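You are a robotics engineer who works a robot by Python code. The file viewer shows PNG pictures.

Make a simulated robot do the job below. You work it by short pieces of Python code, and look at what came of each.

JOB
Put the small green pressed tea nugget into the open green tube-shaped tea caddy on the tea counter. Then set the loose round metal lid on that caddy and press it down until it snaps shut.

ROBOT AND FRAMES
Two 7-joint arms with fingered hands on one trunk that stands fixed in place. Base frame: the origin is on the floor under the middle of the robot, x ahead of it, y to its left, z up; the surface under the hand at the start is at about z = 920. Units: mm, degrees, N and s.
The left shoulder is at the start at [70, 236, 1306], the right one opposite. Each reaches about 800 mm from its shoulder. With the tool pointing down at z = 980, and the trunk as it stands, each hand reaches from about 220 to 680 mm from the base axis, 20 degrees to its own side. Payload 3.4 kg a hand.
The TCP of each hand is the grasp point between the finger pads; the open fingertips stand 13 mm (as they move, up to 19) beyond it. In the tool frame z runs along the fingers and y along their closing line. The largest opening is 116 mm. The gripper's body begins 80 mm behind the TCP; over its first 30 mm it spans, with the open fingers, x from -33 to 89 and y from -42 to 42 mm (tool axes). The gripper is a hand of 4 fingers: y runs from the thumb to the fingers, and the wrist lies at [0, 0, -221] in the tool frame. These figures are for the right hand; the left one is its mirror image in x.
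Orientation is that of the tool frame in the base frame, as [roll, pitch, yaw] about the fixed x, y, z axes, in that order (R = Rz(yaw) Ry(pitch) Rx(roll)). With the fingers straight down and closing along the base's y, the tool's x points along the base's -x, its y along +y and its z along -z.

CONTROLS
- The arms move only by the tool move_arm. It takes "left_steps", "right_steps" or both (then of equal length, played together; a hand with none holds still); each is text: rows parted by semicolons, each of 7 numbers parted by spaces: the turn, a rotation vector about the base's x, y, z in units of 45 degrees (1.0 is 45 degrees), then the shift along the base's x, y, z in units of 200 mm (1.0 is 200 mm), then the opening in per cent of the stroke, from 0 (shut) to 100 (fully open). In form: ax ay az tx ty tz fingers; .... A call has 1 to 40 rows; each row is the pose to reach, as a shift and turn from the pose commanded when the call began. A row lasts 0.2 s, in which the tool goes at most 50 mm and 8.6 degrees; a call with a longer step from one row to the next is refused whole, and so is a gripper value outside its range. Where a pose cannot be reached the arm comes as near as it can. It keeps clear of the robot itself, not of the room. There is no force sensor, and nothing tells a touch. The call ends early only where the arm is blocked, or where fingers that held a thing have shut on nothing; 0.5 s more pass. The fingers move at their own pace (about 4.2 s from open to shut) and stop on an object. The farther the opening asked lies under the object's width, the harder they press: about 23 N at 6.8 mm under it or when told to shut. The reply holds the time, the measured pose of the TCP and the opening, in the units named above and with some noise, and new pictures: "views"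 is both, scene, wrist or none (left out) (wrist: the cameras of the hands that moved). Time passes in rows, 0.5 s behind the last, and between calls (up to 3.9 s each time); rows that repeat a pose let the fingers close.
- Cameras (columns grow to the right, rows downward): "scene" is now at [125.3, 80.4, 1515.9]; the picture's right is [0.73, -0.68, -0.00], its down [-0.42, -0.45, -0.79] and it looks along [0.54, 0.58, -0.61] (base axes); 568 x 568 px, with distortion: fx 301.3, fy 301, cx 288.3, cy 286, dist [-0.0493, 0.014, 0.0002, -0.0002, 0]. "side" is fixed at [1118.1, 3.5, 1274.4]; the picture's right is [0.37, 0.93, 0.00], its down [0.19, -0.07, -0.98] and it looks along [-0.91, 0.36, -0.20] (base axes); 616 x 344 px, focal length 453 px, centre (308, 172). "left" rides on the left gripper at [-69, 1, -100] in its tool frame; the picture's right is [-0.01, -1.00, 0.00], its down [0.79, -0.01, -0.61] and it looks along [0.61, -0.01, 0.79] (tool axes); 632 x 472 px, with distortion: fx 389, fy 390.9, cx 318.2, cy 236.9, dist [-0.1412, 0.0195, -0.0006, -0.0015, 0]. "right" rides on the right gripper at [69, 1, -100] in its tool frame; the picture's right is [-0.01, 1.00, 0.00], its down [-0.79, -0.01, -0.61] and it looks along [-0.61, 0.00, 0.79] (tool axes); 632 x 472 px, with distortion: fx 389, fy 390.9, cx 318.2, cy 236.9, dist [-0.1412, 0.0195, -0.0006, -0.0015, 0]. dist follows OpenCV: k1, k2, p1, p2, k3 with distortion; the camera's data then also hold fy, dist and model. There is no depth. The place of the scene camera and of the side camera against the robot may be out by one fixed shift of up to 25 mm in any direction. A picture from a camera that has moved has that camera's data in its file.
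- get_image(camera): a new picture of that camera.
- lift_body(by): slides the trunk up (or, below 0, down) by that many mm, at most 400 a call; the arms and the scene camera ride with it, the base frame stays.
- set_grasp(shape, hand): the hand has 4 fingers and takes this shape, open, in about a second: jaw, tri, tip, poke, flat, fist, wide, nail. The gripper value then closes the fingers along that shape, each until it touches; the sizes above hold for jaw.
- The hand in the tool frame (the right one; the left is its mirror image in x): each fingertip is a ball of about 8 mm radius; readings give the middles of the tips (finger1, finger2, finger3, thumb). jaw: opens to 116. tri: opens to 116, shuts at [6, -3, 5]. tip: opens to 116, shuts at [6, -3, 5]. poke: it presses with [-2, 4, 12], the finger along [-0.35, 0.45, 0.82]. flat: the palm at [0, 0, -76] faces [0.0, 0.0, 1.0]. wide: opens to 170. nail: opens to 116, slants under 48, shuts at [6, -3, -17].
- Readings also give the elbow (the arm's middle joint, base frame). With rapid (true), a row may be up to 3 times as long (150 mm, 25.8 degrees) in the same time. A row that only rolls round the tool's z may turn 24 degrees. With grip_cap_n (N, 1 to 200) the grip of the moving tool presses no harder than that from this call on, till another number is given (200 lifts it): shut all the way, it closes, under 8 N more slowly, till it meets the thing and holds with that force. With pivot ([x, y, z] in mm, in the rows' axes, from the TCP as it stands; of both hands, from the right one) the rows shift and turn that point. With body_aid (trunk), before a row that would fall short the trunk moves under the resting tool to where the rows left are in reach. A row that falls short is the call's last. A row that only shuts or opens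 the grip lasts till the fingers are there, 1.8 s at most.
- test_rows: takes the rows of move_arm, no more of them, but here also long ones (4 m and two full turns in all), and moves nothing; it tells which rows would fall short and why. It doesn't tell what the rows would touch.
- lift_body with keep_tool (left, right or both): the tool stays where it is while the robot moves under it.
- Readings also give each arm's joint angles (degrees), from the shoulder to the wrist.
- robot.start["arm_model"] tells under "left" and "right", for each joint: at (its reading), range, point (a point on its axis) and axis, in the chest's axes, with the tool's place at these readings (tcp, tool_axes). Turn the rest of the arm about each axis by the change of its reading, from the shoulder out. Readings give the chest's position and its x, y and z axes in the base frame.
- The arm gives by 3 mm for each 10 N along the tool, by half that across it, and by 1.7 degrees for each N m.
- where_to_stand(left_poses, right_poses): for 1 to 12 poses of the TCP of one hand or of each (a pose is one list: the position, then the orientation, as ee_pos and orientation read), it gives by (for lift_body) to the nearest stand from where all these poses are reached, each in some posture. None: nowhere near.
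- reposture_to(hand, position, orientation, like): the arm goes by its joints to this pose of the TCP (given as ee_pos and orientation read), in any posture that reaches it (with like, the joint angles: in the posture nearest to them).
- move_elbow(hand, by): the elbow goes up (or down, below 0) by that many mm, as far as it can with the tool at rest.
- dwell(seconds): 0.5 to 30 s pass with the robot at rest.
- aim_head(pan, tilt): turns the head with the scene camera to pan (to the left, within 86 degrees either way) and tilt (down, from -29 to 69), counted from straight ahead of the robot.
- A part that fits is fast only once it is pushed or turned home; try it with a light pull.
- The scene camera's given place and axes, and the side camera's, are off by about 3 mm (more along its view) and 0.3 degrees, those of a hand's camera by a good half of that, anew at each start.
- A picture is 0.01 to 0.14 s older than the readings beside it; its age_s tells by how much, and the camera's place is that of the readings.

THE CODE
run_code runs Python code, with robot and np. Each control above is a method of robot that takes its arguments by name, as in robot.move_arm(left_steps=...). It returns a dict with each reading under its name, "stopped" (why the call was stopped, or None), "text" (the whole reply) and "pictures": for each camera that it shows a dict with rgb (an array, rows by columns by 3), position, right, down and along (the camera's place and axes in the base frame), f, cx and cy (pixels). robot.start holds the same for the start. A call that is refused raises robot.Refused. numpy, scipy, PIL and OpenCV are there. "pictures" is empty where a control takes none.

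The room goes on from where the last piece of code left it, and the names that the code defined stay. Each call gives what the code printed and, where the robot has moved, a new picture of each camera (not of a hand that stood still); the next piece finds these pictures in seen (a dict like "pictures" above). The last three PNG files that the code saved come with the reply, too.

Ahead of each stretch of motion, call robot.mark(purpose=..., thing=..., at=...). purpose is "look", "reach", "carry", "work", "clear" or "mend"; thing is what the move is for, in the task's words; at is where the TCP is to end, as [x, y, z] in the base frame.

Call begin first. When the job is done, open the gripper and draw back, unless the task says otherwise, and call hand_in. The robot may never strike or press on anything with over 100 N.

Request:
begin()

```text
The code runs in /workdir/runs/start0.
time_s: 0.0
left_ee_pos: [320.8, 407.6, 1249.3]
left_orientation: [179.9, 0.0, 180.0]
left_opening: 115.9
left_shape: jaw
left_fingertips: [[-18.6, 65.7, 5.5], [19.0, 65.8, 5.3], [20.0, -65.9, 5.0], [-19.2, -65.5, 4.8]]
left_joint angles: [28.1, 128.7, -15.4, 119.1, -52.2, 88.1, -76.4]
left_elbow: [16.6, 455.0, 1466.0]
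right_ee_pos: [480.2, 23.4, 1292.2]
right_orientation: [-179.8, -0.2, -180.0]
right_opening: 115.9
right_shape: jaw
right_fingertips: [[19.4, 65.5, 6.0], [-19.1, 66.3, 5.0], [-18.8, -65.5, 5.0], [18.7, -65.5, 4.8]]
right_joint angles: [105.0, 1.0, -70.5, 61.6, -85.5, 114.2, 154.1]
right_elbow: [329.3, -212.9, 1384.3]
trunk travel left (down, up): [-813.0, 127.0]
chest position: [2.8, 2.4, 1306.3]
chest axes: [[1.0, 0.0, -0.0021], [0.0, 1.0, -0.0016], [0.0021, 0.0016, 1.0]]
head pan, tilt: [47.3, 37.8]
at 0 s; pictures: scene, right, left, side
```

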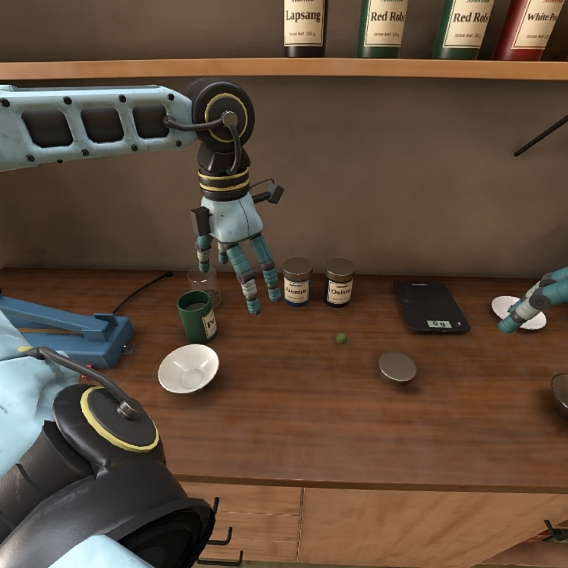

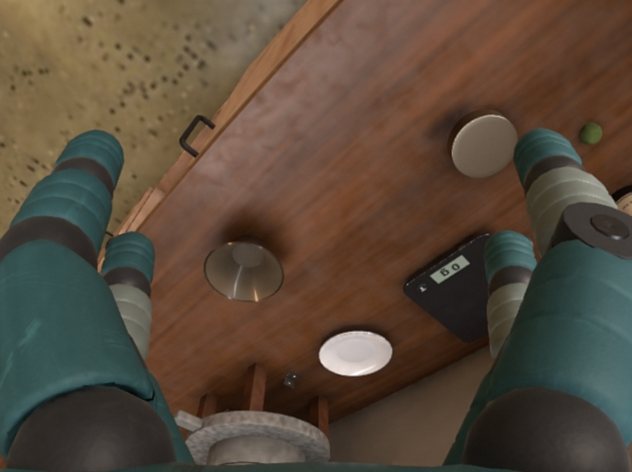

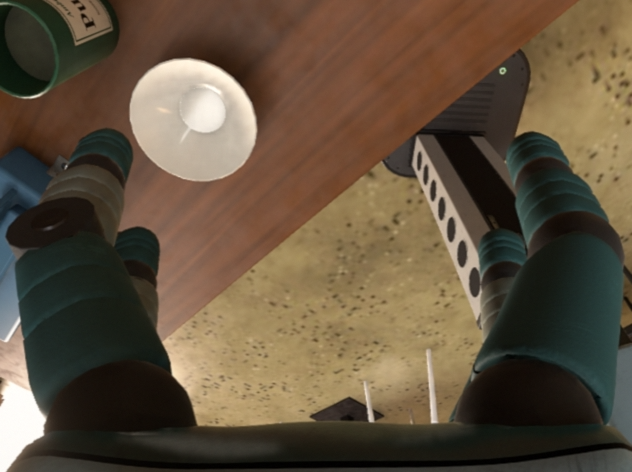

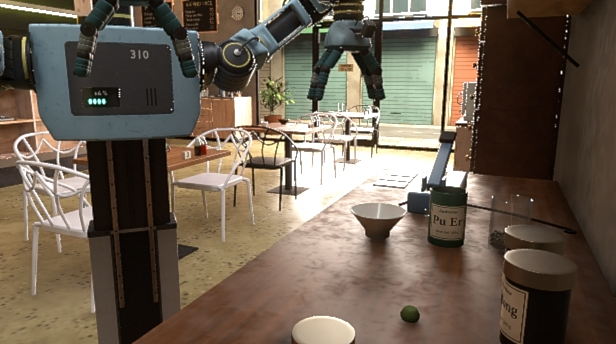

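```python
import numpy as np, cv2, json
from PIL import Image
S=robot.start
print(S.keys())
for k,v in S['pictures'].items():
    print(k,{a:b for a,b in v.items() if a!='rgb'})
print(json.dumps(S['arm_model'],default=str))
def save(p,name,box=None,s=2):
    im=Image.fromarray(np.asarray(p['rgb']).astype(np.uint8))
    if box: im=im.crop(box)
    im=im.resize((im.width*s,im.height*s),Image.BICUBIC)
    im.save(name)
P0=S['pictures']
save(P0['scene'],'a.png',(140,230,440,430),4)
save(P0['side'],'b.png',(280,160,600,344),4)
save(P0['right'],'c.png',(420,70,632,220),5)
```

```text
dict_keys(['stopped', 'text', 'time_s', 'left_ee_pos', 'left_orientation', 'left_opening', 'left_shape', 'left_fingertips', 'left_joint angles', 'left_elbow', 'right_ee_pos', 'right_orientation', 'right_opening', 'right_shape', 'right_fingertips', 'right_joint angles', 'right_elbow', 'trunk travel left (down, up)', 'chest position', 'chest axes', 'head pan, tilt', 'pictures', 'arm_model'])
scene {'position': array([ 125.3,   80.4, 1515.9]), 'right': array([ 7.344e-01, -6.787e-01, -5.000e-04]), 'down': array([-0.4173, -0.451 , -0.7889]), 'along': array([ 0.5352,  0.5796, -0.6145]), 'f': 301.3, 'cx': 288.3, 'cy': 286.0, 'fy': 301.0, 'dist': array([-0.0493,  0.014 ,  0.0002, -0.0002,  0.    ]), 'model': 'radial', 'age_s': 0.048}
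right {'position': array([ 413.1,   25.4, 1392.2]), 'right': array([ 0.0086,  1.    , -0.0017]), 'down': array([ 0.7956, -0.0057,  0.6058]), 'along': array([ 0.6058, -0.0066, -0.7956]), 'f': 389.0, 'cx': 318.2, 'cy': 236.9, 'fy': 390.9, 'dist': array([-0.1412,  0.0195, -0.0006, -0.0015,  0.    ]), 'model': 'radial', 'age_s': 0.016}
left {'position': array([ 390.3,  409.2, 1351.2]), 'right': array([ 1.09e-02, -1.00e+00,  4.00e-04]), 'down': array([-0.7953, -0.0083,  0.6061]), 'along': array([-0.606 , -0.0069, -0.7954]), 'f': 389.0, 'cx': 318.2, 'cy': 236.9, 'fy': 390.9, 'dist': array([-0.1412,  0.0195, -0.0006, -0.0015,  0.    ]), 'model': 'radial', 'age_s': 0.041}
side {'position': array([1118.1,    3.5, 1274.4]), 'right': array([0.3687, 0.9296, 0.    ]), 'down': array([ 0.1869, -0.0741, -0.9796]), 'along': array([-0.9106,  0.3611, -0.2011]), 'f': 452.9, 'cx': 308.0, 'cy': 172.0, 'age_s': 0.1}
{"left": {"at": [28.12, 128.69, -15.44, 119.15, -52.22, 88.08, -76.36], "range": [[-66.0, 170.0], [-23.0, 147.0], [-147.0, 147.0], [2.0, 144.0], [-164.0, 164.0], [-115.0, 115.0], [-172.0, 172.0]], "point": [[67.2, 167.2, 0.5], [67.2, 234.1, 0.6], [42.9, 298.0, 45.9], [13.5, 452.1, 159.4], [113.6, 451.1, 174.1], [314.2, 402.7, 167.8], [314.4, 402.8, 112.8]], "axis": [[0.0, -1.0, -0.0016], [0.881, -0.0007, 0.4732], [0.2958, -0.7797, -0.5519], [0.1214, 0.6037, -0.7879], [-0.9716, 0.2348, 0.0302], [0.235, 0.972, 0.0034], [-0.004, -0.0026, 1.0]], "slides": [false, false, false, false, false, false, false], "tcp": [315.0, 403.2, -53.6], "tool_axes": [[-1.0, -0.0008, -0.004], [-0.0008, 1.0, 0.0026], [0.004, 0.0026, -1.0]]}, "right": {"at": [105.03, 0.99, -70.49, 61.57, -85.46, 114.21, 154.13], "range": [[-66.0, 170.0], [-23.0, 147.0], [-147.0, 147.0], [2.0, 144.0], [-164.0, 164.0], [-115.0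, 115.0], [-172.0, 172.0]], "point": [[67.2, -171.2, 0.0], [67.2, -238.1, -0.1], [146.4, -239.6, 21.3], [329.1, -215.9, 80.7], [392.9, -149.6, 123.0], [474.7, 19.6, 208.2], [474.9, 19.7, 153.2]], "axis": [[0.0, -1.0, -0.0016], [0.2614, 0.0015, -0.9652], [0.9651, -0.0177, 0.2613], [-0.2519, -0.3353, 0.9078], [0.3965, 0.8199, 0.4129], [-0.9, 0.436, -0.0016], [0.0028, 0.0021, -1.0]], "slides": [false, false, false, false, false, false, false], "tcp": [475.4, 20.1, -13.2], "tool_axes": [[-1.0, -0.0003, -0.0028], [-0.0003, 1.0, 0.0021], [0.0028, 0.0021, -1.0]]}}
at 0 s; pictures: a.png, b.png, c.png
```

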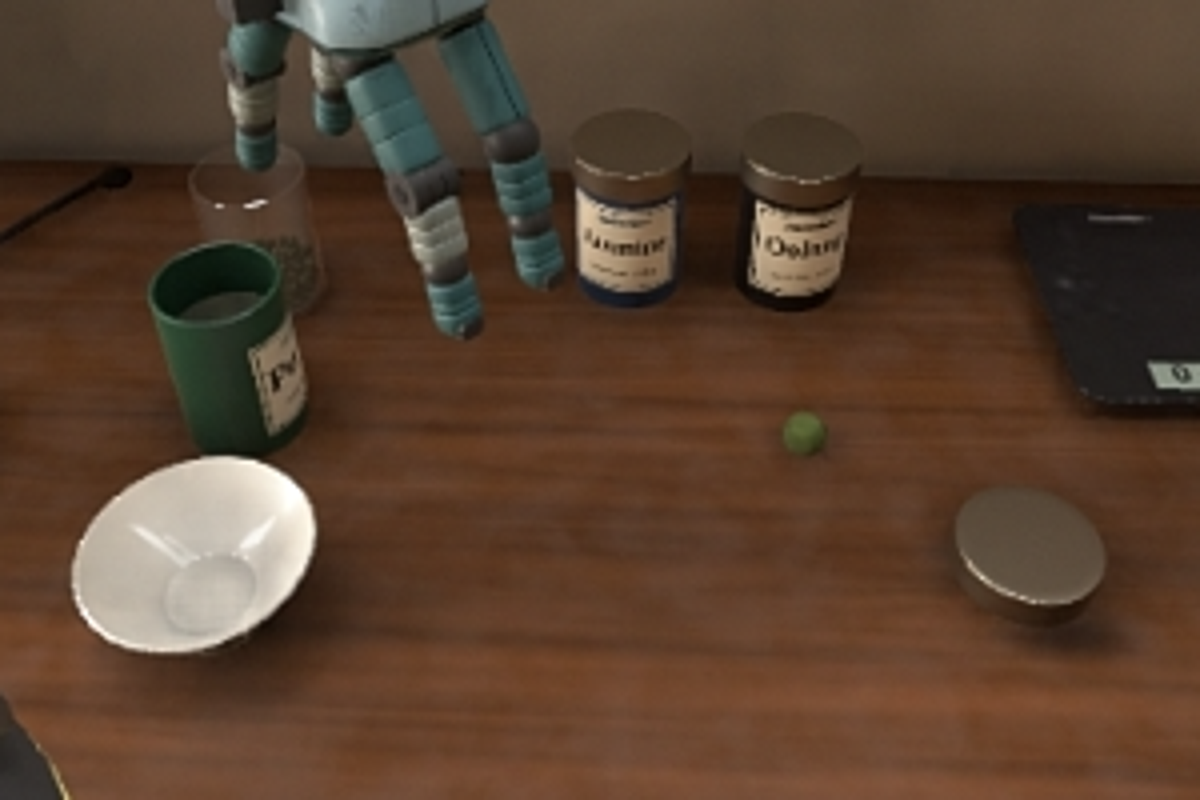

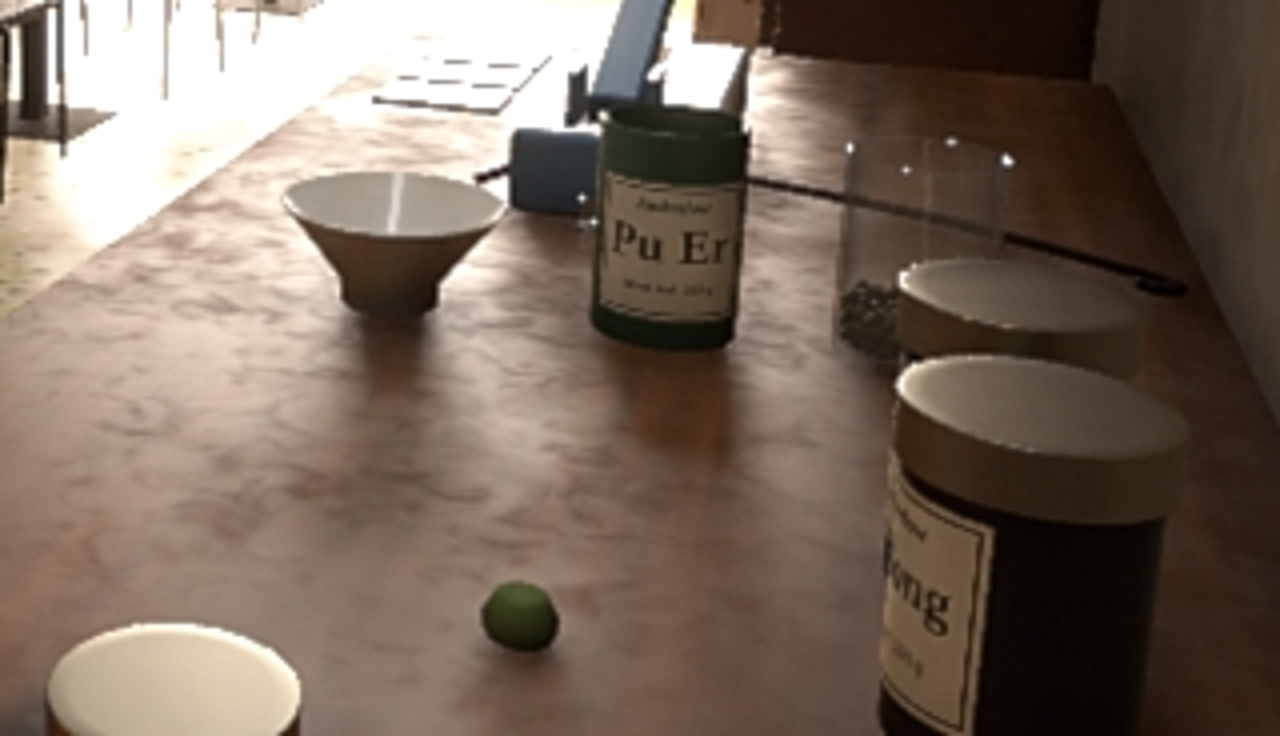

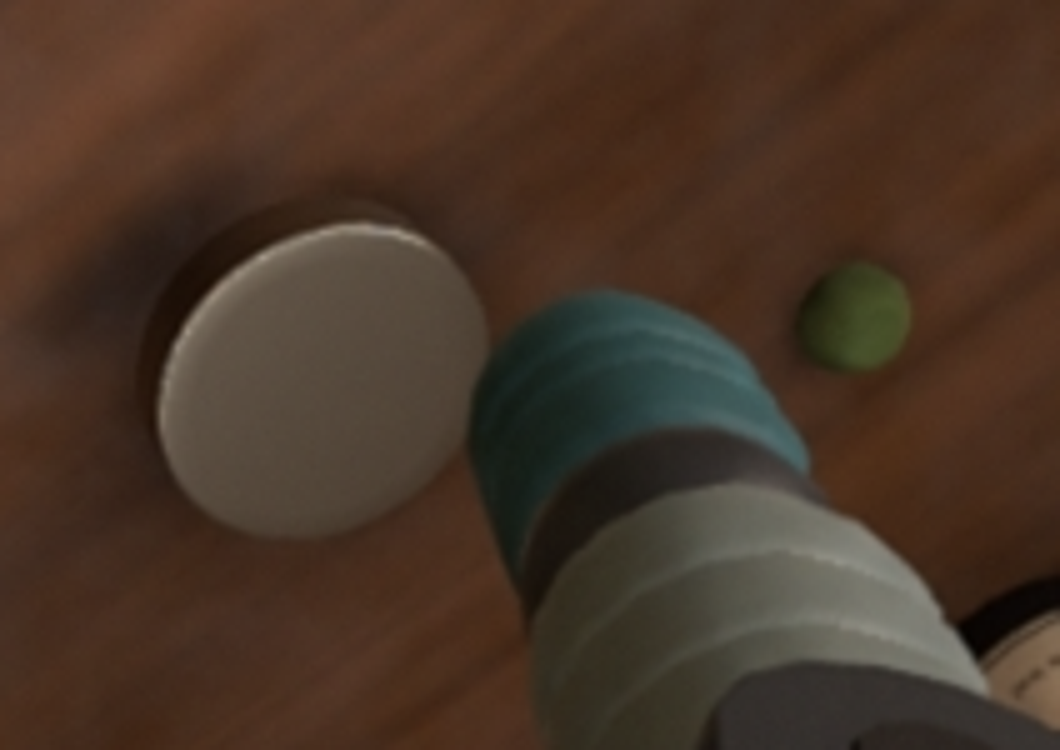

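```python
def K(p):
    return np.array([[p['f'],0,p['cx']],[0,p.get('fy',p['f']),p['cy']],[0,0,1.]]), np.array(p.get('dist',np.zeros(5)),float)
def Rc(p):
    R=np.array([p['right'],p['down'],p['along']],float)
    u,s,vt=np.linalg.svd(R); return u@vt
def ray(p,uv):
    k,d=K(p)
    n=cv2.undistortPointsIter(np.array(uv,float).reshape(1,1,2),k,d,None,None,(3,50,1e-9)).ravel()
    v=Rc(p).T@np.array([n[0],n[1],1]); return np.array(p['position'],float),v/np.linalg.norm(v)
def proj(p,X):
    k,d=K(p); X=np.atleast_2d(np.array(X,float))
    C=(X-p['position'])@Rc(p).T
    return cv2.projectPoints(C,np.zeros(3),np.zeros(3),k,d)[0].reshape(-1,2)
def onz(p,uv,z):
    o,v=ray(p,uv); return o+v*(z-o[2])/v[2]
def tri(l):
    A=np.zeros((3,3));b=np.zeros(3);rs=[ray(p,uv) for p,uv in l]
    for o,v in rs:
        M=np.eye(3)-np.outer(v,v);A+=M;b+=M@o
    X=np.linalg.solve(A,b)
    return X,[np.round((np.eye(3)-np.outer(v,v))@(o-X),1) for o,v in rs]
np.set_printoptions(precision=1,suppress=True)
sc,sd,rr,ll=P0['scene'],P0['side'],P0['right'],P0['left']
def un(uv,box,s): return (box[0]+(uv[0]+.5)/s-.5, box[1]+(uv[1]+.5)/s-.5)
n_sc=un((804,433),(140,230),4); n_sd=un((520,616),(280,160),4); n_r=un((855,317),(420,70),5)
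print('nug',tri([(sc,n_sc),(sd,n_sd),(rr,n_r)]))
print(tri([(sc,n_sc),(rr,n_r)]),tri([(sd,n_sd),(rr,n_r)]),tri([(sd,n_sd),(sc,n_sc)]))
l_sc=un((1029,546),(140,230),4); l_sd=un((174,690),(280,160),4); l_r=un((324,381),(420,70),5)
print('lid',tri([(sc,l_sc),(sd,l_sd),(rr,l_r)]))
c_sc=un((216,284),(140,230),4); c_sd=un((675,122),(280,160),4)
print('cad',tri([(sc,c_sc),(sd,c_sd)]))
b_sc=un((195,555),(140,230),4); b_sd=un((396,204),(280,160),4); b_l=(193,120)
print('bowl',tri([(sc,b_sc),(sd,b_sd),(ll,b_l)]))
for z in (920,930,940):
    print(z,onz(sc,n_sc,z),onz(sd,n_sd,z),onz(rr,n_r,z))
save(P0['left'],'a.png',(0,0,280,200),4)
save(P0['scene'],'b.png',None,2)
save(P0['side'],'c.png',None,2)
```

```text
nug (array([590.5, 382.1, 928.5]), [array([-1.6, -0.9, -1.7]), array([-0.7, -3.3, -2.5]), array([2.3, 4.2, 4.2])])
(array([591.2, 384.2, 929.1]), [array([-1.9, -2.7, -2.9]), array([1.9, 2.7, 2.9])]) (array([591.9, 381.7, 930.3]), [array([-0.6, -3.9, -3.3]), array([0.6, 3.9, 3.3])]) (array([588.9, 380.4, 925.9]), [array([-0.2, -0.9, -0.6]), array([0.2, 0.9, 0.6])])
lid (array([609.4, 229.8, 940.5]), [array([-1.9, -1.7, -2. ]), array([-0.5, -2.5, -1. ]), array([2.4, 4.2, 3. ])])
cad (array([ 333.1,  647.1, 1035.7]), [array([0.1, 0.4, 0.5]), array([-0.1, -0.4, -0.5])])
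bowl (array([243.1, 530.1, 972.8]), [array([-3.4, -2.3, -2.6]), array([-2.7, -2.7,  3.2]), array([ 6.1,  5. , -0.6])])
920 [594.3 384.7 920. ] [580.7 385.2 920. ] [597.8 396.3 920. ]
930 [586.4 379.6 930. ] [595.9 374.5 930. ] [593.9 388.4 930. ]
940 [578.6 374.5 940. ] [611.  363.7 940. ] [590.  380.6 940. ]
at 0 s; pictures: a.png, b.png, c.png
```

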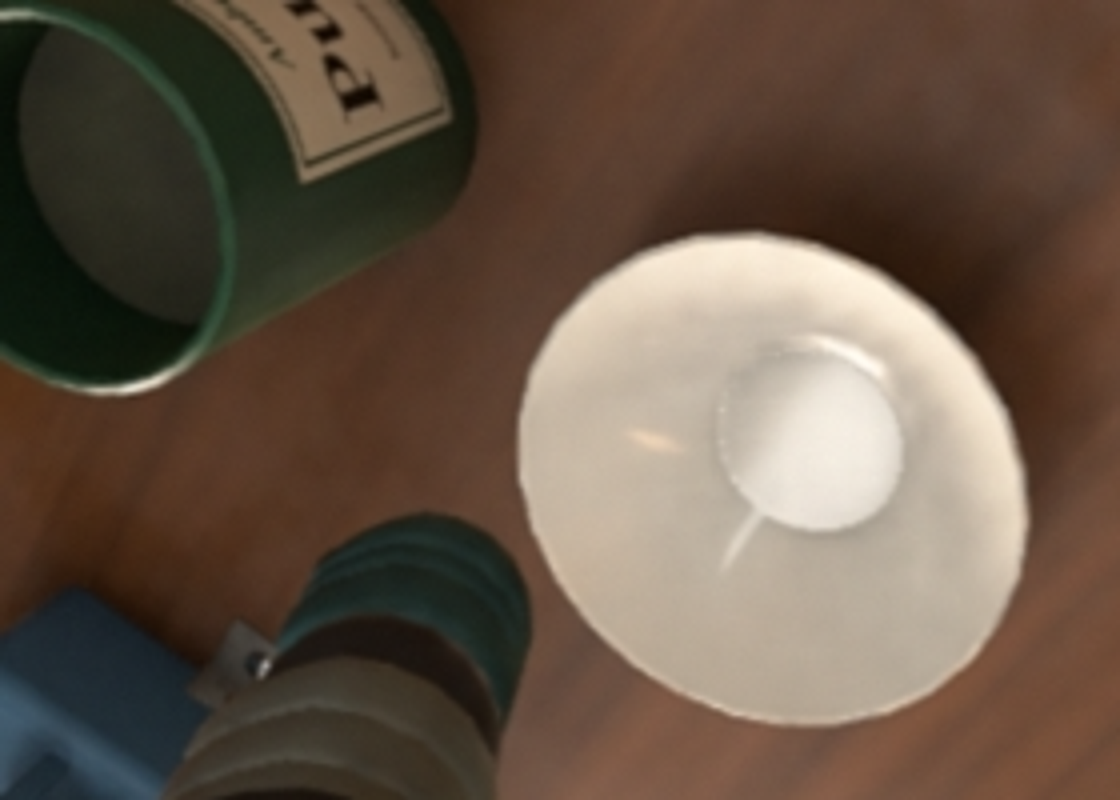

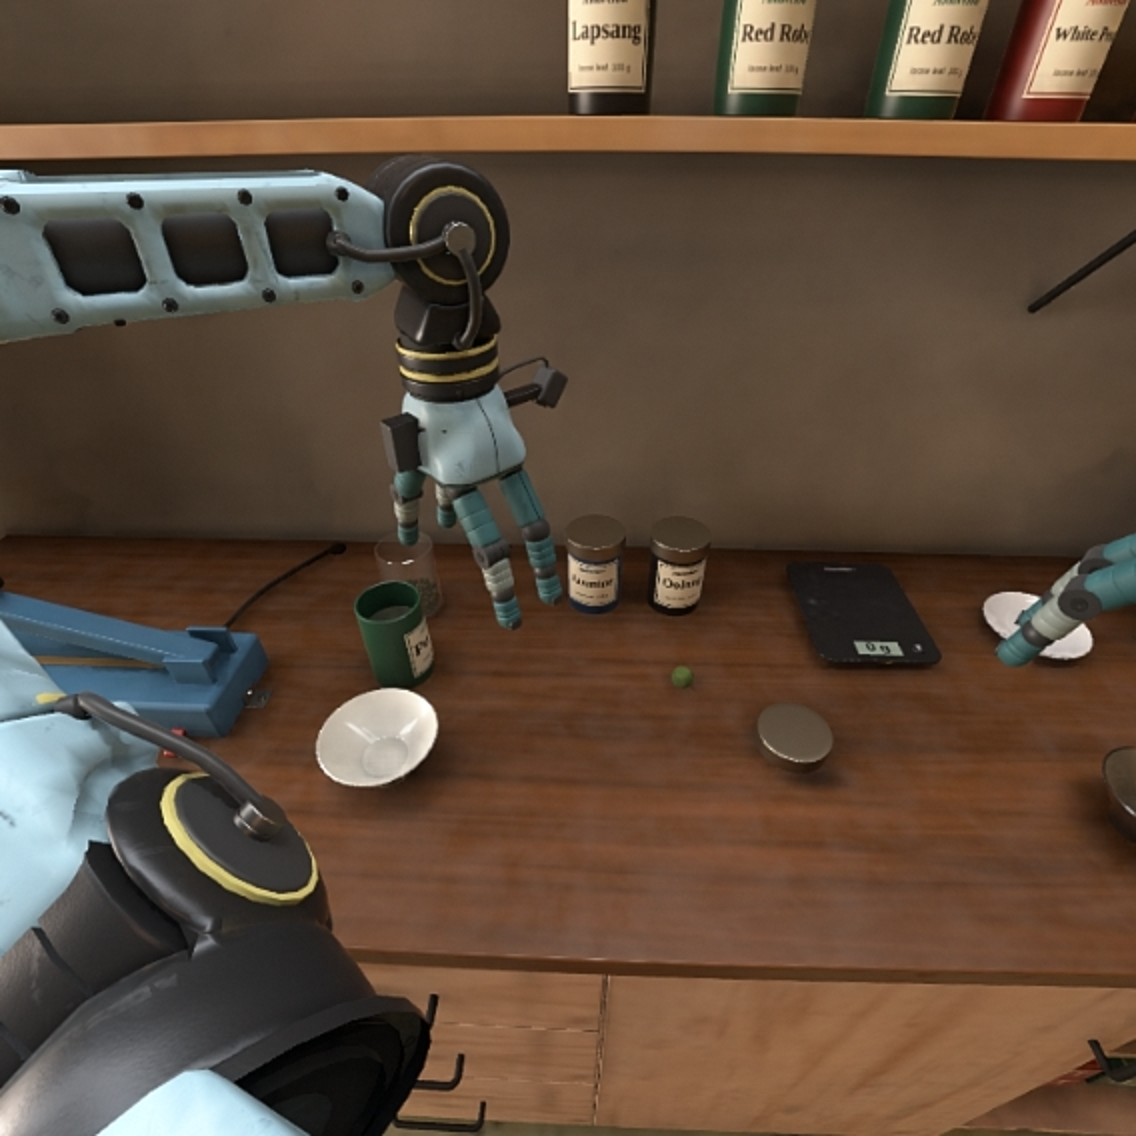

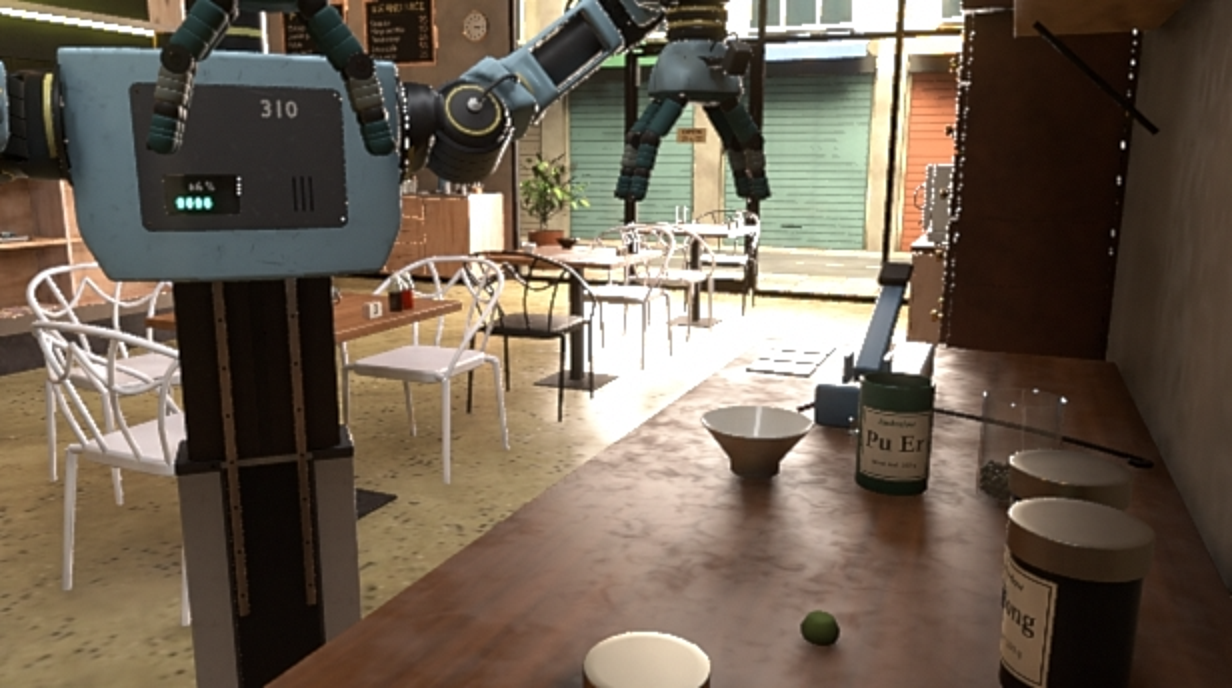

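```python
from scipy.optimize import least_squares
from scipy.ndimage import map_coordinates, gaussian_filter
from scipy.spatial.transform import Rotation as Rot
def circ(c,r,n=72,a0=0,a1=360):
    a=np.radians(np.linspace(a0,a1,n)); return np.c_[c[0]+r*np.cos(a),c[1]+r*np.sin(a),np.full(n,c[2])]
def fitz(p,pts,z):
    Q=np.array([onz(p,u,z) for u in pts])
    r=least_squares(lambda x:np.hypot(Q[:,0]-x[0],Q[:,1]-x[1])-x[2],[Q[:,0].mean(),Q[:,1].mean(),35])
    return r.x,round(float(np.std(r.fun)),2)
def over(p,name,curves,box=None,s=4):
    im=Image.fromarray(np.asarray(p['rgb']).astype(np.uint8))
    box=box or (0,0,im.width,im.height)
    im=np.array(im.crop(box).resize(((box[2]-box[0])*s,(box[3]-box[1])*s),Image.BICUBIC))
    for i,c in enumerate(curves):
        uv=(proj(p,c)-np.array(box[:2])+.5)*s-.5
        for u in uv:
            if np.all(np.abs(u)<1e4): cv2.circle(im,(int(round(u[0])),int(round(u[1]))),1,[(255,0,0),(0,255,255),(255,255,0),(255,0,255)][i%4],-1)
    Image.fromarray(im).save(name)
rimL=[un(u,(0,0),4) for u in [(10,10),(70,12),(130,45),(185,105),(222,180),(236,255),(222,325),(180,375),(115,394),(50,382),(5,358)]]
for z in (1030,1035,1040,1045): print('rimL',z,fitz(ll,rimL,z))
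rimS=[un(u,(140,230),4) for u in [(149,295),(160,269),(190,247),(230,241),(265,249),(283,272),(272,302),(240,321),(195,328),(162,319)]]
for z in (1030,1035,1040): print('rimS',z,fitz(sc,rimS,z))
flL=[un(u,(0,0),4) for u in [(45,25),(22,80),(20,140),(38,205),(80,270),(135,312),(190,325)]]
for z in (980,990,1000,1010): print('floorL',z,fitz(ll,flL,z))
lidR=[un(u,(420,70),5) for u in [(158,405),(180,330),(230,268),(290,232),(360,222),(425,243),(470,285),(487,340),(455,450),(400,505),(330,537),(270,538),(210,515),(170,465)]]
for z in (938,942,946): print('lidR',z,fitz(rr,lidR,z))
lidS=[un(u,(140,230),4) for u in [(954,530),(968,500),(1005,486),(1050,494),(1085,518),(1105,560),(1090,592),(1050,605),(1005,595),(968,566)]]
for z in (938,942,946): print('lidS',z,fitz(sc,lidS,z))
print('nug dia', 112/5/389*np.dot(np.array([592,386,932])-rr['position'],rr['along']), 70/4/453*np.dot(np.array([592,386,932])-sd['position'],sd['along']))
for nm,u in dict(backedge1=(200,270),backedge2=(450,277),front1=(200,477),front2=(560,487),glassbase=(206,300),jasm=(297,300),ool=(337,301)).items(): print(nm,onz(sc,u,918))
print('jasm top',tri([(sc,un((632,143),(140,230),4)),(sd,un((1022,295),(280,160),4))]))
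print('ool top',tri([(sc,un((802,148),(140,230),4)),(sd,un((1040,407),(280,160),4))]))
print('glass top',tri([(sc,un((247,175),(140,230),4)),(sd,un((928,155),(280,160),4))]))
print(robot.where_to_stand(left_poses=[[592,386,935,180,0,180],[612,234,935,180,0,180],[336,650,1030,180,0,180],[336,650,1100,180,0,180]]))
```

```text
rimL 1030 (array([337.4, 663.3,  40.6]), 0.32)
rimL 1035 (array([338.2, 659.4,  40. ]), 0.31)
rimL 1040 (array([339.1, 655.4,  39.4]), 0.31)
rimL 1045 (array([339.9, 651.5,  38.7]), 0.3)
rimS 1030 (array([336.7, 655.9,  41.7]), 0.92)
rimS 1035 (array([334.5, 650. ,  41.2]), 0.91)
rimS 1040 (array([332.4, 644.1,  40.8]), 0.9)
floorL 980 (array([337.2, 669.5,  40.2]), 0.43)
floorL 990 (array([338.6, 662.5,  39.1]), 0.42)
floorL 1000 (array([340. , 655.5,  38. ]), 0.41)
floorL 1010 (array([341.5, 648.5,  36.9]), 0.4)
lidR 938 (array([616.2, 237. ,  44.1]), 0.5)
lidR 942 (array([614.4, 235.1,  43.7]), 0.49)
lidR 946 (array([612.6, 233.2,  43.3]), 0.49)
lidS 938 (array([609.9, 229.6,  42.9]), 0.14)
lidS 942 (array([606.5, 228.6,  42.6]), 0.14)
lidS 946 (array([603.2, 227.5,  42.3]), 0.14)
nug dia 27.1870803907455 26.502805463576156
backedge1 [482.  919.9 918. ]
backedge2 [1084.2  307.1  918. ]
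front1 [149.2 340.9 918. ]
front2 [ 605.8 -111.2  918. ]
glassbase [414.  764.1 918. ]
jasm [618.4 575.3 918. ]
ool [704.3 489.3 918. ]
jasm top (array([ 623.6,  581. , 1039.1]), [array([0.1, 0.3, 0.5]), array([-0.1, -0.3, -0.5])])
ool top (array([ 707.8,  496.1, 1038.6]), [array([0.1, 0.3, 0.4]), array([-0.1, -0.3, -0.4])])
glass top (array([ 411.5,  749.7, 1026.3]), [array([0.1, 0.2, 0.4]), array([-0.1, -0.2, -0.4])])
{'stopped': None, 'text': 'by: -100.0', 'by': -100.0, 'pictures': {}}
at 0 s; pictures: scene, side
```

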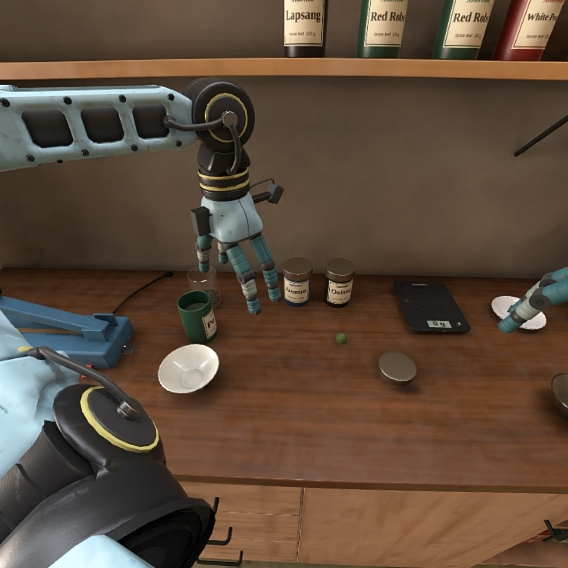

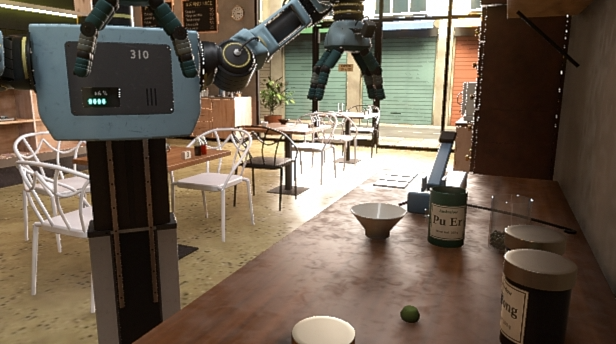

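```python
robot.mark(purpose="reach",thing="small green pressed tea nugget",at=[590,388,938])
r=robot.lift_body(by=-100); print(r['text'])
r=robot.set_grasp(shape='tri',hand='left'); print(r['text'])
```

```text
time_s: 1.9
left_ee_pos: [321.1, 406.8, 1150.6]
left_orientation: [-180.0, 0.0, -179.9]
left_opening: 115.9
left_shape: jaw
left_fingertips: [[-18.6, 65.7, 5.5], [19.0, 65.8, 5.3], [20.0, -65.9, 5.0], [-19.2, -65.5, 4.8]]
left_joint angles: [28.0, 128.8, -15.2, 119.0, -52.0, 88.3, -76.4]
left_elbow: [16.9, 453.7, 1364.1]
right_ee_pos: [480.5, 24.2, 1192.4]
right_orientation: [-179.8, -0.2, -180.0]
right_opening: 115.9
right_shape: jaw
right_fingertips: [[19.4, 65.5, 6.0], [-19.1, 66.3, 5.0], [-18.8, -65.5, 5.0], [18.7, -65.5, 4.8]]
right_joint angles: [105.5, 0.9, -70.8, 61.2, -85.0, 114.2, 154.0]
right_elbow: [330.7, -213.6, 1289.2]
trunk travel left (down, up): [-713.0, 227.0]
chest position: [1.8, 1.5, 1204.9]
chest axes: [[1.0, 0.0, -0.0019], [0.0, 1.0, -0.0015], [0.0019, 0.0015, 1.0]]
head pan, tilt: [47.3, 37.8]
time_s: 2.8
left_ee_pos: [321.5, 406.8, 1150.1]
left_orientation: [-180.0, -0.1, 180.0]
left_opening: 115.9
left_shape: tri
left_fingertips: [[-18.6, 65.7, 5.5], [19.0, 65.8, 5.3], [20.0, -65.9, 5.0], [-19.2, -65.5, 4.8]]
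left_joint angles: [28.0, 128.7, -15.2, 119.0, -52.0, 88.2, -76.4]
left_elbow: [16.9, 453.7, 1364.1]
right_ee_pos: [480.9, 24.2, 1192.0]
right_orientation: [-179.8, -0.2, -180.0]
right_opening: 115.9
right_shape: jaw
right_fingertips: [[19.4, 65.5, 6.0], [-19.1, 66.3, 5.0], [-18.8, -65.5, 5.0], [18.7, -65.5, 4.8]]
right_joint angles: [105.4, 0.9, -70.8, 61.2, -85.1, 114.2, 154.0]
right_elbow: [330.9, -211.1, 1284.9]
trunk travel left (down, up): [-713.0, 227.0]
chest position: [2.1, 1.6, 1204.9]
chest axes: [[1.0, 0.0, -0.0022], [0.0, 1.0, -0.0016], [0.0022, 0.0016, 1.0]]
head pan, tilt: [47.3, 37.8]
at 3 s; pictures: scene, right, left, side
```

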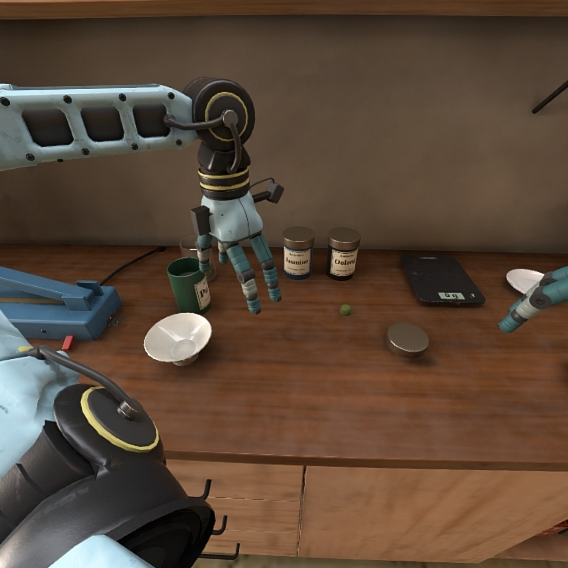

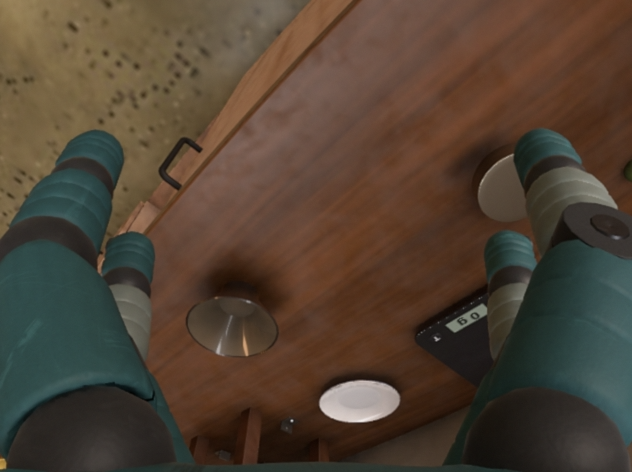

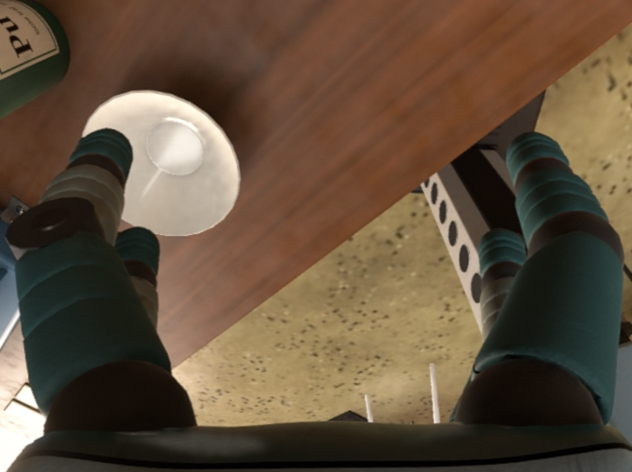

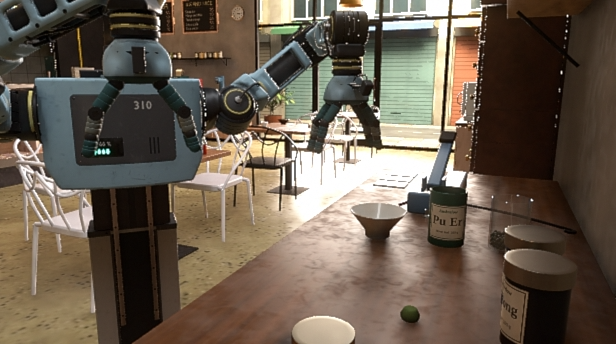

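```python
P1=dict(seen)
R0=np.diag([-1.,1,-1])
def Rz(d): return Rot.from_euler('z',d,degrees=True).as_matrix()
cmd={'p':np.array([321.3,406.9,1150.2]),'R':R0.copy(),'g':100.}
def rows(poses):
    out=[]
    for p,R,g in poses:
        rv=Rot.from_matrix(R@cmd['R'].T).as_rotvec(degrees=True)/45
        t=(np.array(p)-cmd['p'])/200
        out.append(' '.join('%.5f'%v for v in [*rv,*t])+' %.2f'%g)
    return '; '.join(out)
def ease(s): return s*s*(3-2*s)
from math import comb
def path(ctrl,n,R1=None,g1=None,gwin=(0,1),rwin=(0,1)):
    C=np.array([cmd['p']]+[np.array(c,float) for c in ctrl]); m=len(C)-1
    t=np.linspace(0,1,400); B=sum(comb(m,i)*((1-t)**(m-i)*t**i)[:,None]*C[i] for i in range(m+1))
    L=np.r_[0,np.cumsum(np.linalg.norm(np.diff(B,axis=0),axis=1))]+t*1e-6; L/=L[-1]
    R1=cmd['R'] if R1 is None else R1; g1=cmd['g'] if g1 is None else g1
    rv=Rot.from_matrix(R1@cmd['R'].T).as_rotvec()
    out=[]
    for i in range(1,n+1):
        u=i/n; s=ease(u)
        p=np.array([np.interp(s,L,B[:,k]) for k in range(3)])
        sr=ease(np.clip((u-rwin[0])/(rwin[1]-rwin[0]),0,1)); sg=np.clip((u-gwin[0])/(gwin[1]-gwin[0]),0,1)
        out.append((p,Rot.from_rotvec(rv*sr).as_matrix()@cmd['R'],cmd['g']+(g1-cmd['g'])*sg))
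    return out
def show(r):
    print('stopped',r['stopped'],'t',r['time_s'])
    for k in ('left_ee_pos','left_orientation','left_opening','left_fingertips','left_joint angles','left_elbow','chest position'): print(' ',k,np.array(r[k]).tolist())
    print('  cmd',cmd['p'],'err',np.array(r['left_ee_pos'])-cmd['p'])
def go(poses,**kw):
    r=robot.move_arm(left_steps=rows(poses),**kw)
    if r['stopped'] : print(r['text'])
    cmd['p'],cmd['R'],cmd['g']=np.array(poses[-1][0],float),poses[-1][1],poses[-1][2]
    show(r); return r
ps=path([[500,395,1140],[587,389.5,1080],[587,389.5,990]],14,g1=45)
print(robot.test_rows(left_steps=rows(ps+[(np.array([587,389.5,936]),R0,45),(np.array([587,389.5,1090]),R0,45),(np.array([338,654,1090]),Rz(45)@R0,45),(np.array([338,654,1030]),Rz(45)@R0,45),(np.array([338,654,1090]),Rz(45)@R0,45),(np.array([612,233,1050]),R0,45),(np.array([612,233,936]),R0,45)]))['text'])
```

```text
left hand would fall short: row 15, 20, 21 (row 15: joint 1, 2 at its end (1 is at the shoulder); short by 15.0 mm and 0.0 degrees; another posture of the arm reaches the last pose; with body_aid the robot looks for a place from which the rows are in reach)
left fingertips at the last pose, as now bent (base frame): [[629.0, 298.0, 932.0], [591.0, 298.0, 932.0], [591.0, 166.0, 932.0], [629.0, 166.0, 932.0]]
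at 3 s; pictures: scene, side
```

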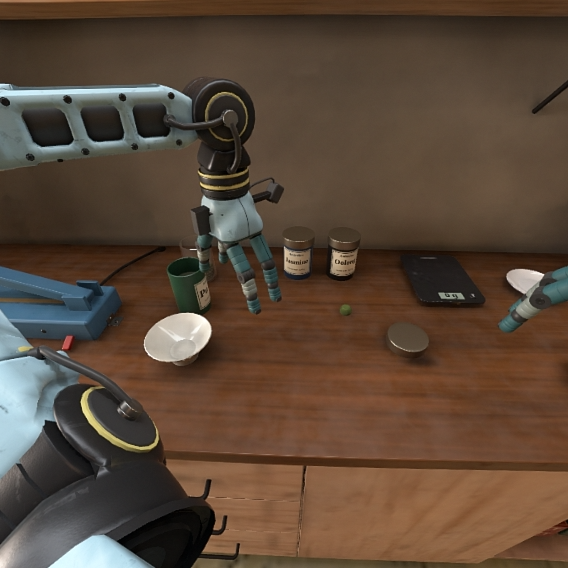

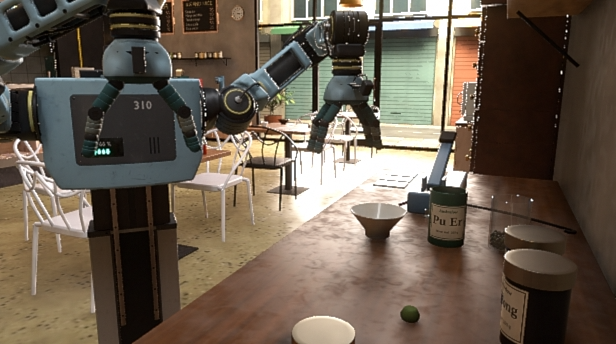

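```python
AM=S['arm_model']['left']
q_at=np.array(AM['at']);rng=np.array(AM['range']);PT=np.array(AM['point']);AX=np.array(AM['axis']);AX/=np.linalg.norm(AX,axis=1)[:,None]
chest=np.array(r['chest position']);CA=np.array(r['chest axes']).T
def fk(q,full=False):
    R=np.eye(3);t=np.zeros(3);pts=[]
    for i in range(7):
        pts.append(chest+CA@(R@PT[i]+t))
        Ri=Rot.from_rotvec(AX[i]*np.radians(q[i]-q_at[i])).as_matrix()
        t=t+R@(PT[i]-Ri@PT[i]);R=R@Ri
    p=chest+CA@(R@np.array(AM['tcp'])+t);Rt=CA@R@np.array(AM['tool_axes']).T
    return (p,Rt,np.array(pts)) if full else (p,Rt)
q0=np.array(r['left_joint angles']);print(fk(q0,True))
def ik(p,R,qi,w=0.003):
    def f(q):
        a,b=fk(q);return np.r_[a-p,Rot.from_matrix(b@R.T).as_rotvec(degrees=True)*5,w*(q-qi)]
    s=least_squares(f,np.clip(qi,rng[:,0]+1,rng[:,1]-1),bounds=(rng[:,0],rng[:,1]));return s.x,np.linalg.norm(s.fun[:6])
rs=np.random.default_rng(0)
T=np.array([580,389.5,1030.])
sol=[]
for i in range(60):
    q,e=ik(T,R0,rs.uniform(rng[:,0],rng[:,1]))
    if e<0.5: sol.append(q)
sol.sort(key=lambda q:(q[5]>0,q[1]>90,q[0]))
for q in sol:
    tr=[fk(q0+(q-q0)*s) for s in np.linspace(0,1,21)]
    Pp=np.array([a for a,b in tr]);d=T-Pp[0];d/=np.linalg.norm(d)
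    dev=np.linalg.norm(np.cross(Pp-Pp[0],d),axis=1).max()
    tilt=max(np.degrees(np.arccos(np.clip(-b[2,2],-1,1))) for a,b in tr)
    print(q,'elbow',fk(q,True)[2][3],'dev %.0f minz %.0f tilt %.0f'%(dev,Pp[:,2].min(),tilt))
```

```text
(array([ 317.2,  404.1, 1151. ]), array([[-1., -0.,  0.],
       [-0.,  1., -0.],
       [-0., -0., -1.]]), array([[  69.3,  168.8, 1205. ],
       [  69.3,  235.7, 1205. ],
       [  45.2,  299.7, 1250.3],
       [  16.3,  453.9, 1363.8],
       [ 116.3,  452.8, 1378.5],
       [ 316.9,  404.4, 1372.4],
       [ 317. ,  404.3, 1317.4]]))
[  68.3   34.2  -29.2   56.6   44.5 -115.    91.7] elbow [ 295.9  378.  1141.6] dev 396 minz 1030 tilt 115
[  68.3   34.2  -29.2   56.6   44.5 -115.    91.7] elbow [ 295.9  378.  1141.6] dev 396 minz 1030 tilt 115
[  68.3   34.2  -29.2   56.6   44.5 -115.    91.7] elbow [ 295.9  378.  1141.6] dev 396 minz 1030 tilt 115
[  72.2   -2.6   41.1   56.6  -44.6 -115.    54.7] elbow [ 336.8  242.2 1141.6] dev 495 minz 1030 tilt 149
[  76.2   41.7  -51.2   56.6   64.1 -107.9   97.2] elbow [ 286.5  400.8 1170.2] dev 358 minz 1030 tilt 108
[ 88.7  46.  -77.3  56.6  82.7 -99.2  99.9] elbow [ 279.5  413.  1206.3] dev 316 minz 1025 tilt 103
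[ 97.7  46.4 -94.7  56.6  93.9 -93.6 100. ] elbow [ 276.9  414.2 1230.4] dev 285 minz 1019 tilt 100
[ 98.2  46.4 -95.7  56.6  94.6 -93.3 100. ] elbow [ 276.8  414.1 1231.8] dev 283 minz 1019 tilt 100
[ 98.6 -13.   96.6  56.6 -99.5 -90.8  46.8] elbow [ 339.7  202.2 1242.5] dev 477 minz 1025 tilt 171
[ 98.8 -12.9  97.   56.6 -99.9 -90.6  46.8] elbow [ 339.6  202.3 1243.4] dev 476 minz 1025 tilt 171
[ 101.2   46.1 -101.7   56.6   98.4  -91.3   99.8] elbow [ 276.3  413.3 1240.1] dev 271 minz 1015 tilt 99
[ 106.6   44.9 -112.5   56.6  105.6  -87.8   99.1] elbow [ 275.9  410.1 1255.2] dev 250 minz 1007 tilt 97
[ 109.4   -9.7  118.1   56.6 -119.8  -81.3   50.1] elbow [ 332.2  214.9 1283. ] dev 478 minz 1004 tilt 170
[ 113.9   41.8 -128.1   56.6  116.7  -82.7   97.1] elbow [ 276.5  401.4 1277.3] dev 218 minz 991 tilt 96
[ 114.4   41.6 -129.2   56.6  117.5  -82.3   96.9] elbow [ 276.6  400.6 1278.8] dev 216 minz 990 tilt 96
[ 121.     1.1  147.    56.6 -151.   -71.3   60.6] elbow [ 315.8  256.6 1325.1] dev 498 minz 936 tilt 178
[-66.  138.2  51.6  56.6 116.9 -82.6  97. ] elbow [ 276.6  401.2 1277.7] dev 345 minz 1030 tilt 86
[-66.  138.2  51.6  56.6 116.9 -82.6  97. ] elbow [ 276.6  401.2 1277.7] dev 345 minz 1030 tilt 86
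[-59.3 143.8  34.   56.6 131.3 -76.8  93.1] elbow [ 279.5  384.2 1302. ] dev 322 minz 1030 tilt 82
[-57.1 147.   26.3  56.6 138.6 -74.5  90.6] elbow [ 281.7  374.  1311.8] dev 312 minz 1030 tilt 80
[-57.1 147.   26.3  56.6 138.6 -74.5  90.6] elbow [ 281.7  374.  1311.8] dev 312 minz 1030 tilt 80
[  68.3   34.3  -29.3   56.6 -135.4  115.   -88.2] elbow [ 295.9  378.1 1141.6] dev 116 minz 1030 tilt 15
[  68.3   34.3  -29.3   56.6 -135.4  115.   -88.2] elbow [ 295.9  378.1 1141.6] dev 116 minz 1030 tilt 15
[  72.8   -3.3   42.7   56.6  133.6  114.4 -125.9] elbow [ 337.4  239.6 1143.9] dev 275 minz 1030 tilt 108
[  80.1   43.6  -59.9   56.6 -109.3  105.   -81.5] elbow [ 283.7  406.4 1182.1] dev 93 minz 1023 tilt 16
[  82.1  -10.2   64.    56.6  110.7  105.6 -131.8] elbow [ 342.2  212.9 1179.6] dev 272 minz 1030 tilt 103
[ 89.5  46.1 -79.   56.6 -96.2  98.7 -80.1] elbow [ 279.2  413.4 1208.6] dev 83 minz 1012 tilt 19
[ 95.4  46.5 -90.4  56.6 -88.8  95.  -79.9] elbow [ 277.4  414.4 1224.4] dev 78 minz 1004 tilt 22
[ 97.8  46.4 -95.   56.6 -85.9  93.5 -80. ] elbow [ 276.9  414.2 1230.8] dev 77 minz 1000 tilt 23
[ 103.5   45.7 -106.1   56.6  -78.7   89.9  -80.4] elbow [ 276.1  412.2 1246.4] dev 74 minz 992 tilt 27
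[ 104.2   45.5 -107.6   56.6  -77.7   89.4  -80.5] elbow [ 276.1  411.8 1248.4] dev 74 minz 991 tilt 27
[ 109.8   43.8 -119.    56.6  -69.9   85.7  -81.6] elbow [ 276.   407.  1264.5] dev 81 minz 980 tilt 31
[ 121.     1.1  147.    56.6   29.    71.3 -119.4] elbow [ 315.8  256.6 1325.1] dev 339 minz 969 tilt 113
[ 121.     1.1  147.    56.6   29.    71.3 -119.4] elbow [ 315.8  256.6 1325.1] dev 339 minz 969 tilt 113
[ 121.    35.8 -147.    56.6  -47.7   76.5  -87.2] elbow [ 279.8  382.9 1303.3] dev 134 minz 951 tilt 42
[-66.  138.2  51.7  56.6 -63.1  82.6 -83. ] elbow [ 276.6  401.1 1277.7] dev 76 minz 1030 tilt 8
[-66.  138.2  51.7  56.6 -63.1  82.6 -83. ] elbow [ 276.6  401.1 1277.7] dev 76 minz 1030 tilt 8
[-57.1 147.   26.4  56.6 -41.5  74.5 -89.4] elbow [ 281.7  373.9 1311.8] dev 66 minz 1030 tilt 4
[-57.1 147.   26.4  56.6 -41.5  74.5 -89.4] elbow [ 281.7  373.9 1311.8] dev 66 minz 1030 tilt 4
at 3 s; pictures: none, as the robot has not moved
```

```python
T=np.array([578,389.5,1045.])
qT,e=ik(T,R0,np.array([92,46,-80,57,-95,98,-80.]));print(qT,e)
for s in np.linspace(0,1,11):
    p,R,pts=fk(q0+(qT-q0)*s,True);print(p,R[:,2].round(2),'elbow',pts[3],'wrist',pts[5])
q=qT
for p,R in [([587,389.5,936],R0),([560,420,1090],Rz(10)@R0),([338,654,1090],Rz(45)@R0),([338,654,1030],Rz(45)@R0),([612,233,1010],R0),([612,233,936],R0)]:
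    q,e=ik(np.array(p)-[4,3,0],R,q);print(p,q,round(e,2),fk(q,True)[2][3])
```

```text
[ 92.   46.4 -80.5  56.8 -94.9  99.9 -79.9] 3.488349029368564e-06
[ 317.2  404.1 1151. ] [ 0. -0. -1.] elbow [  16.3  453.9 1363.8] wrist [ 316.9  404.4 1372.4]
[ 336.4  432.6 1144.9] [ 0.1 -0.1 -1. ] elbow [  18.1  476.8 1326.9] wrist [ 319.7  453.  1364.8]
[ 356.4  455.3 1129.8] [ 0.1 -0.2 -1. ] elbow [  29.1  494.  1290.3] wrist [ 328.7  493.  1346.2]
[ 379.   469.4 1108.1] [ 0.1 -0.2 -1. ] elbow [  48.5  505.  1256.4] wrist [ 346.   521.5 1320.7]
[ 404.8  473.8 1083.4] [ 0.1 -0.3 -0.9] elbow [  75.2  509.7 1227.4] wrist [ 371.6  536.7 1293.1]
[ 433.3  468.9 1059.4] [ 0.1 -0.3 -0.9] elbow [ 107.6  508.  1205.1] wrist [ 404.4  538.1 1267.7]
[ 463.4  456.6 1039.5] [ 0.1 -0.3 -0.9] elbow [ 143.6  500.1 1190.7] wrist [ 441.7  526.4 1248.5]
[ 493.8  439.6 1026.2] [ 0.1 -0.3 -1. ] elbow [ 180.9  486.2 1184.9] wrist [ 480.7  503.3 1237.8]
[ 523.4  421.  1021.5] [ 0.  -0.2 -1. ] elbow [ 217.2  466.9 1187.9] wrist [ 518.1  471.1 1237.1]
[ 551.6  403.7 1027.2] [ 0.  -0.1 -1. ] elbow [ 250.3  442.6 1198.9] wrist [ 551.2  432.3 1246.8]
[ 578.   389.5 1045. ] [ 0. -0. -1.] elbow [ 278.3  414.1 1216.8] wrist [ 578.1  389.6 1266.4]
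[587, 389.5, 936] [ 81.   45.4 -82.6  55.5 -95.8  87.2 -80.1] 0.0 [ 279.7  410.3 1175.2]
[560, 420, 1090] [ 96.3  50.8 -79.   59.2 -94.8 105.7 -71.9] 0.0 [ 262.1  430.  1231.7]
[338, 654, 1090] [ 98.1  93.  -77.1  70.8 -97.6 109.6 -68.5] 0.0 [  82.1  510.3 1213.2]
[338, 654, 1030] [ 93.6  96.4 -84.5  74.3 -92.9  98.6 -67.3] 0.0 [  67.   510.7 1207.5]
[612, 233, 1010] [ 90.8  28.  -85.7  54.5 -92.1  94.2 -63.6] 0.0 [ 324.1  339.  1210.5]
[612, 233, 936] [ 83.9  27.7 -87.6  53.7 -94.1  86.4 -64. ] 0.0 [ 323.5  337.3 1178.7]
at 3 s; pictures: none, as the robot has not moved
```

```python
robot.mark(purpose="reach",thing="small green pressed tea nugget",at=[587,390,937])
T=[582,390,1050]
r=robot.reposture_to(hand='left',position=T,orientation=[180,0,180],like=[92,46.4,-80.5,56.8,-94.9,99.9,-79.9])
cmd['p']=np.array(T,float);cmd['R']=R0.copy()
show(r)
```

```text
stopped None t 5.5
  left_ee_pos [583.5, 391.3, 1048.8]
  left_orientation [179.8, 0.0, 180.0]
  left_opening 115.9
  left_fingertips [[-18.6, 65.7, 5.5], [19.0, 65.8, 5.3], [20.0, -65.9, 5.0], [-19.2, -65.5, 4.8]]
  left_joint angles [92.0, 45.9, -79.4, 56.2, -95.8, 100.6, -80.1]
  left_elbow [279.2, 414.7, 1217.3]
  chest position [4.6, 1.9, 1207.5]
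  cmd [ 582.  390. 1050.] err [ 1.5  1.3 -1.2]
at 5 s; pictures: scene, left, side
```

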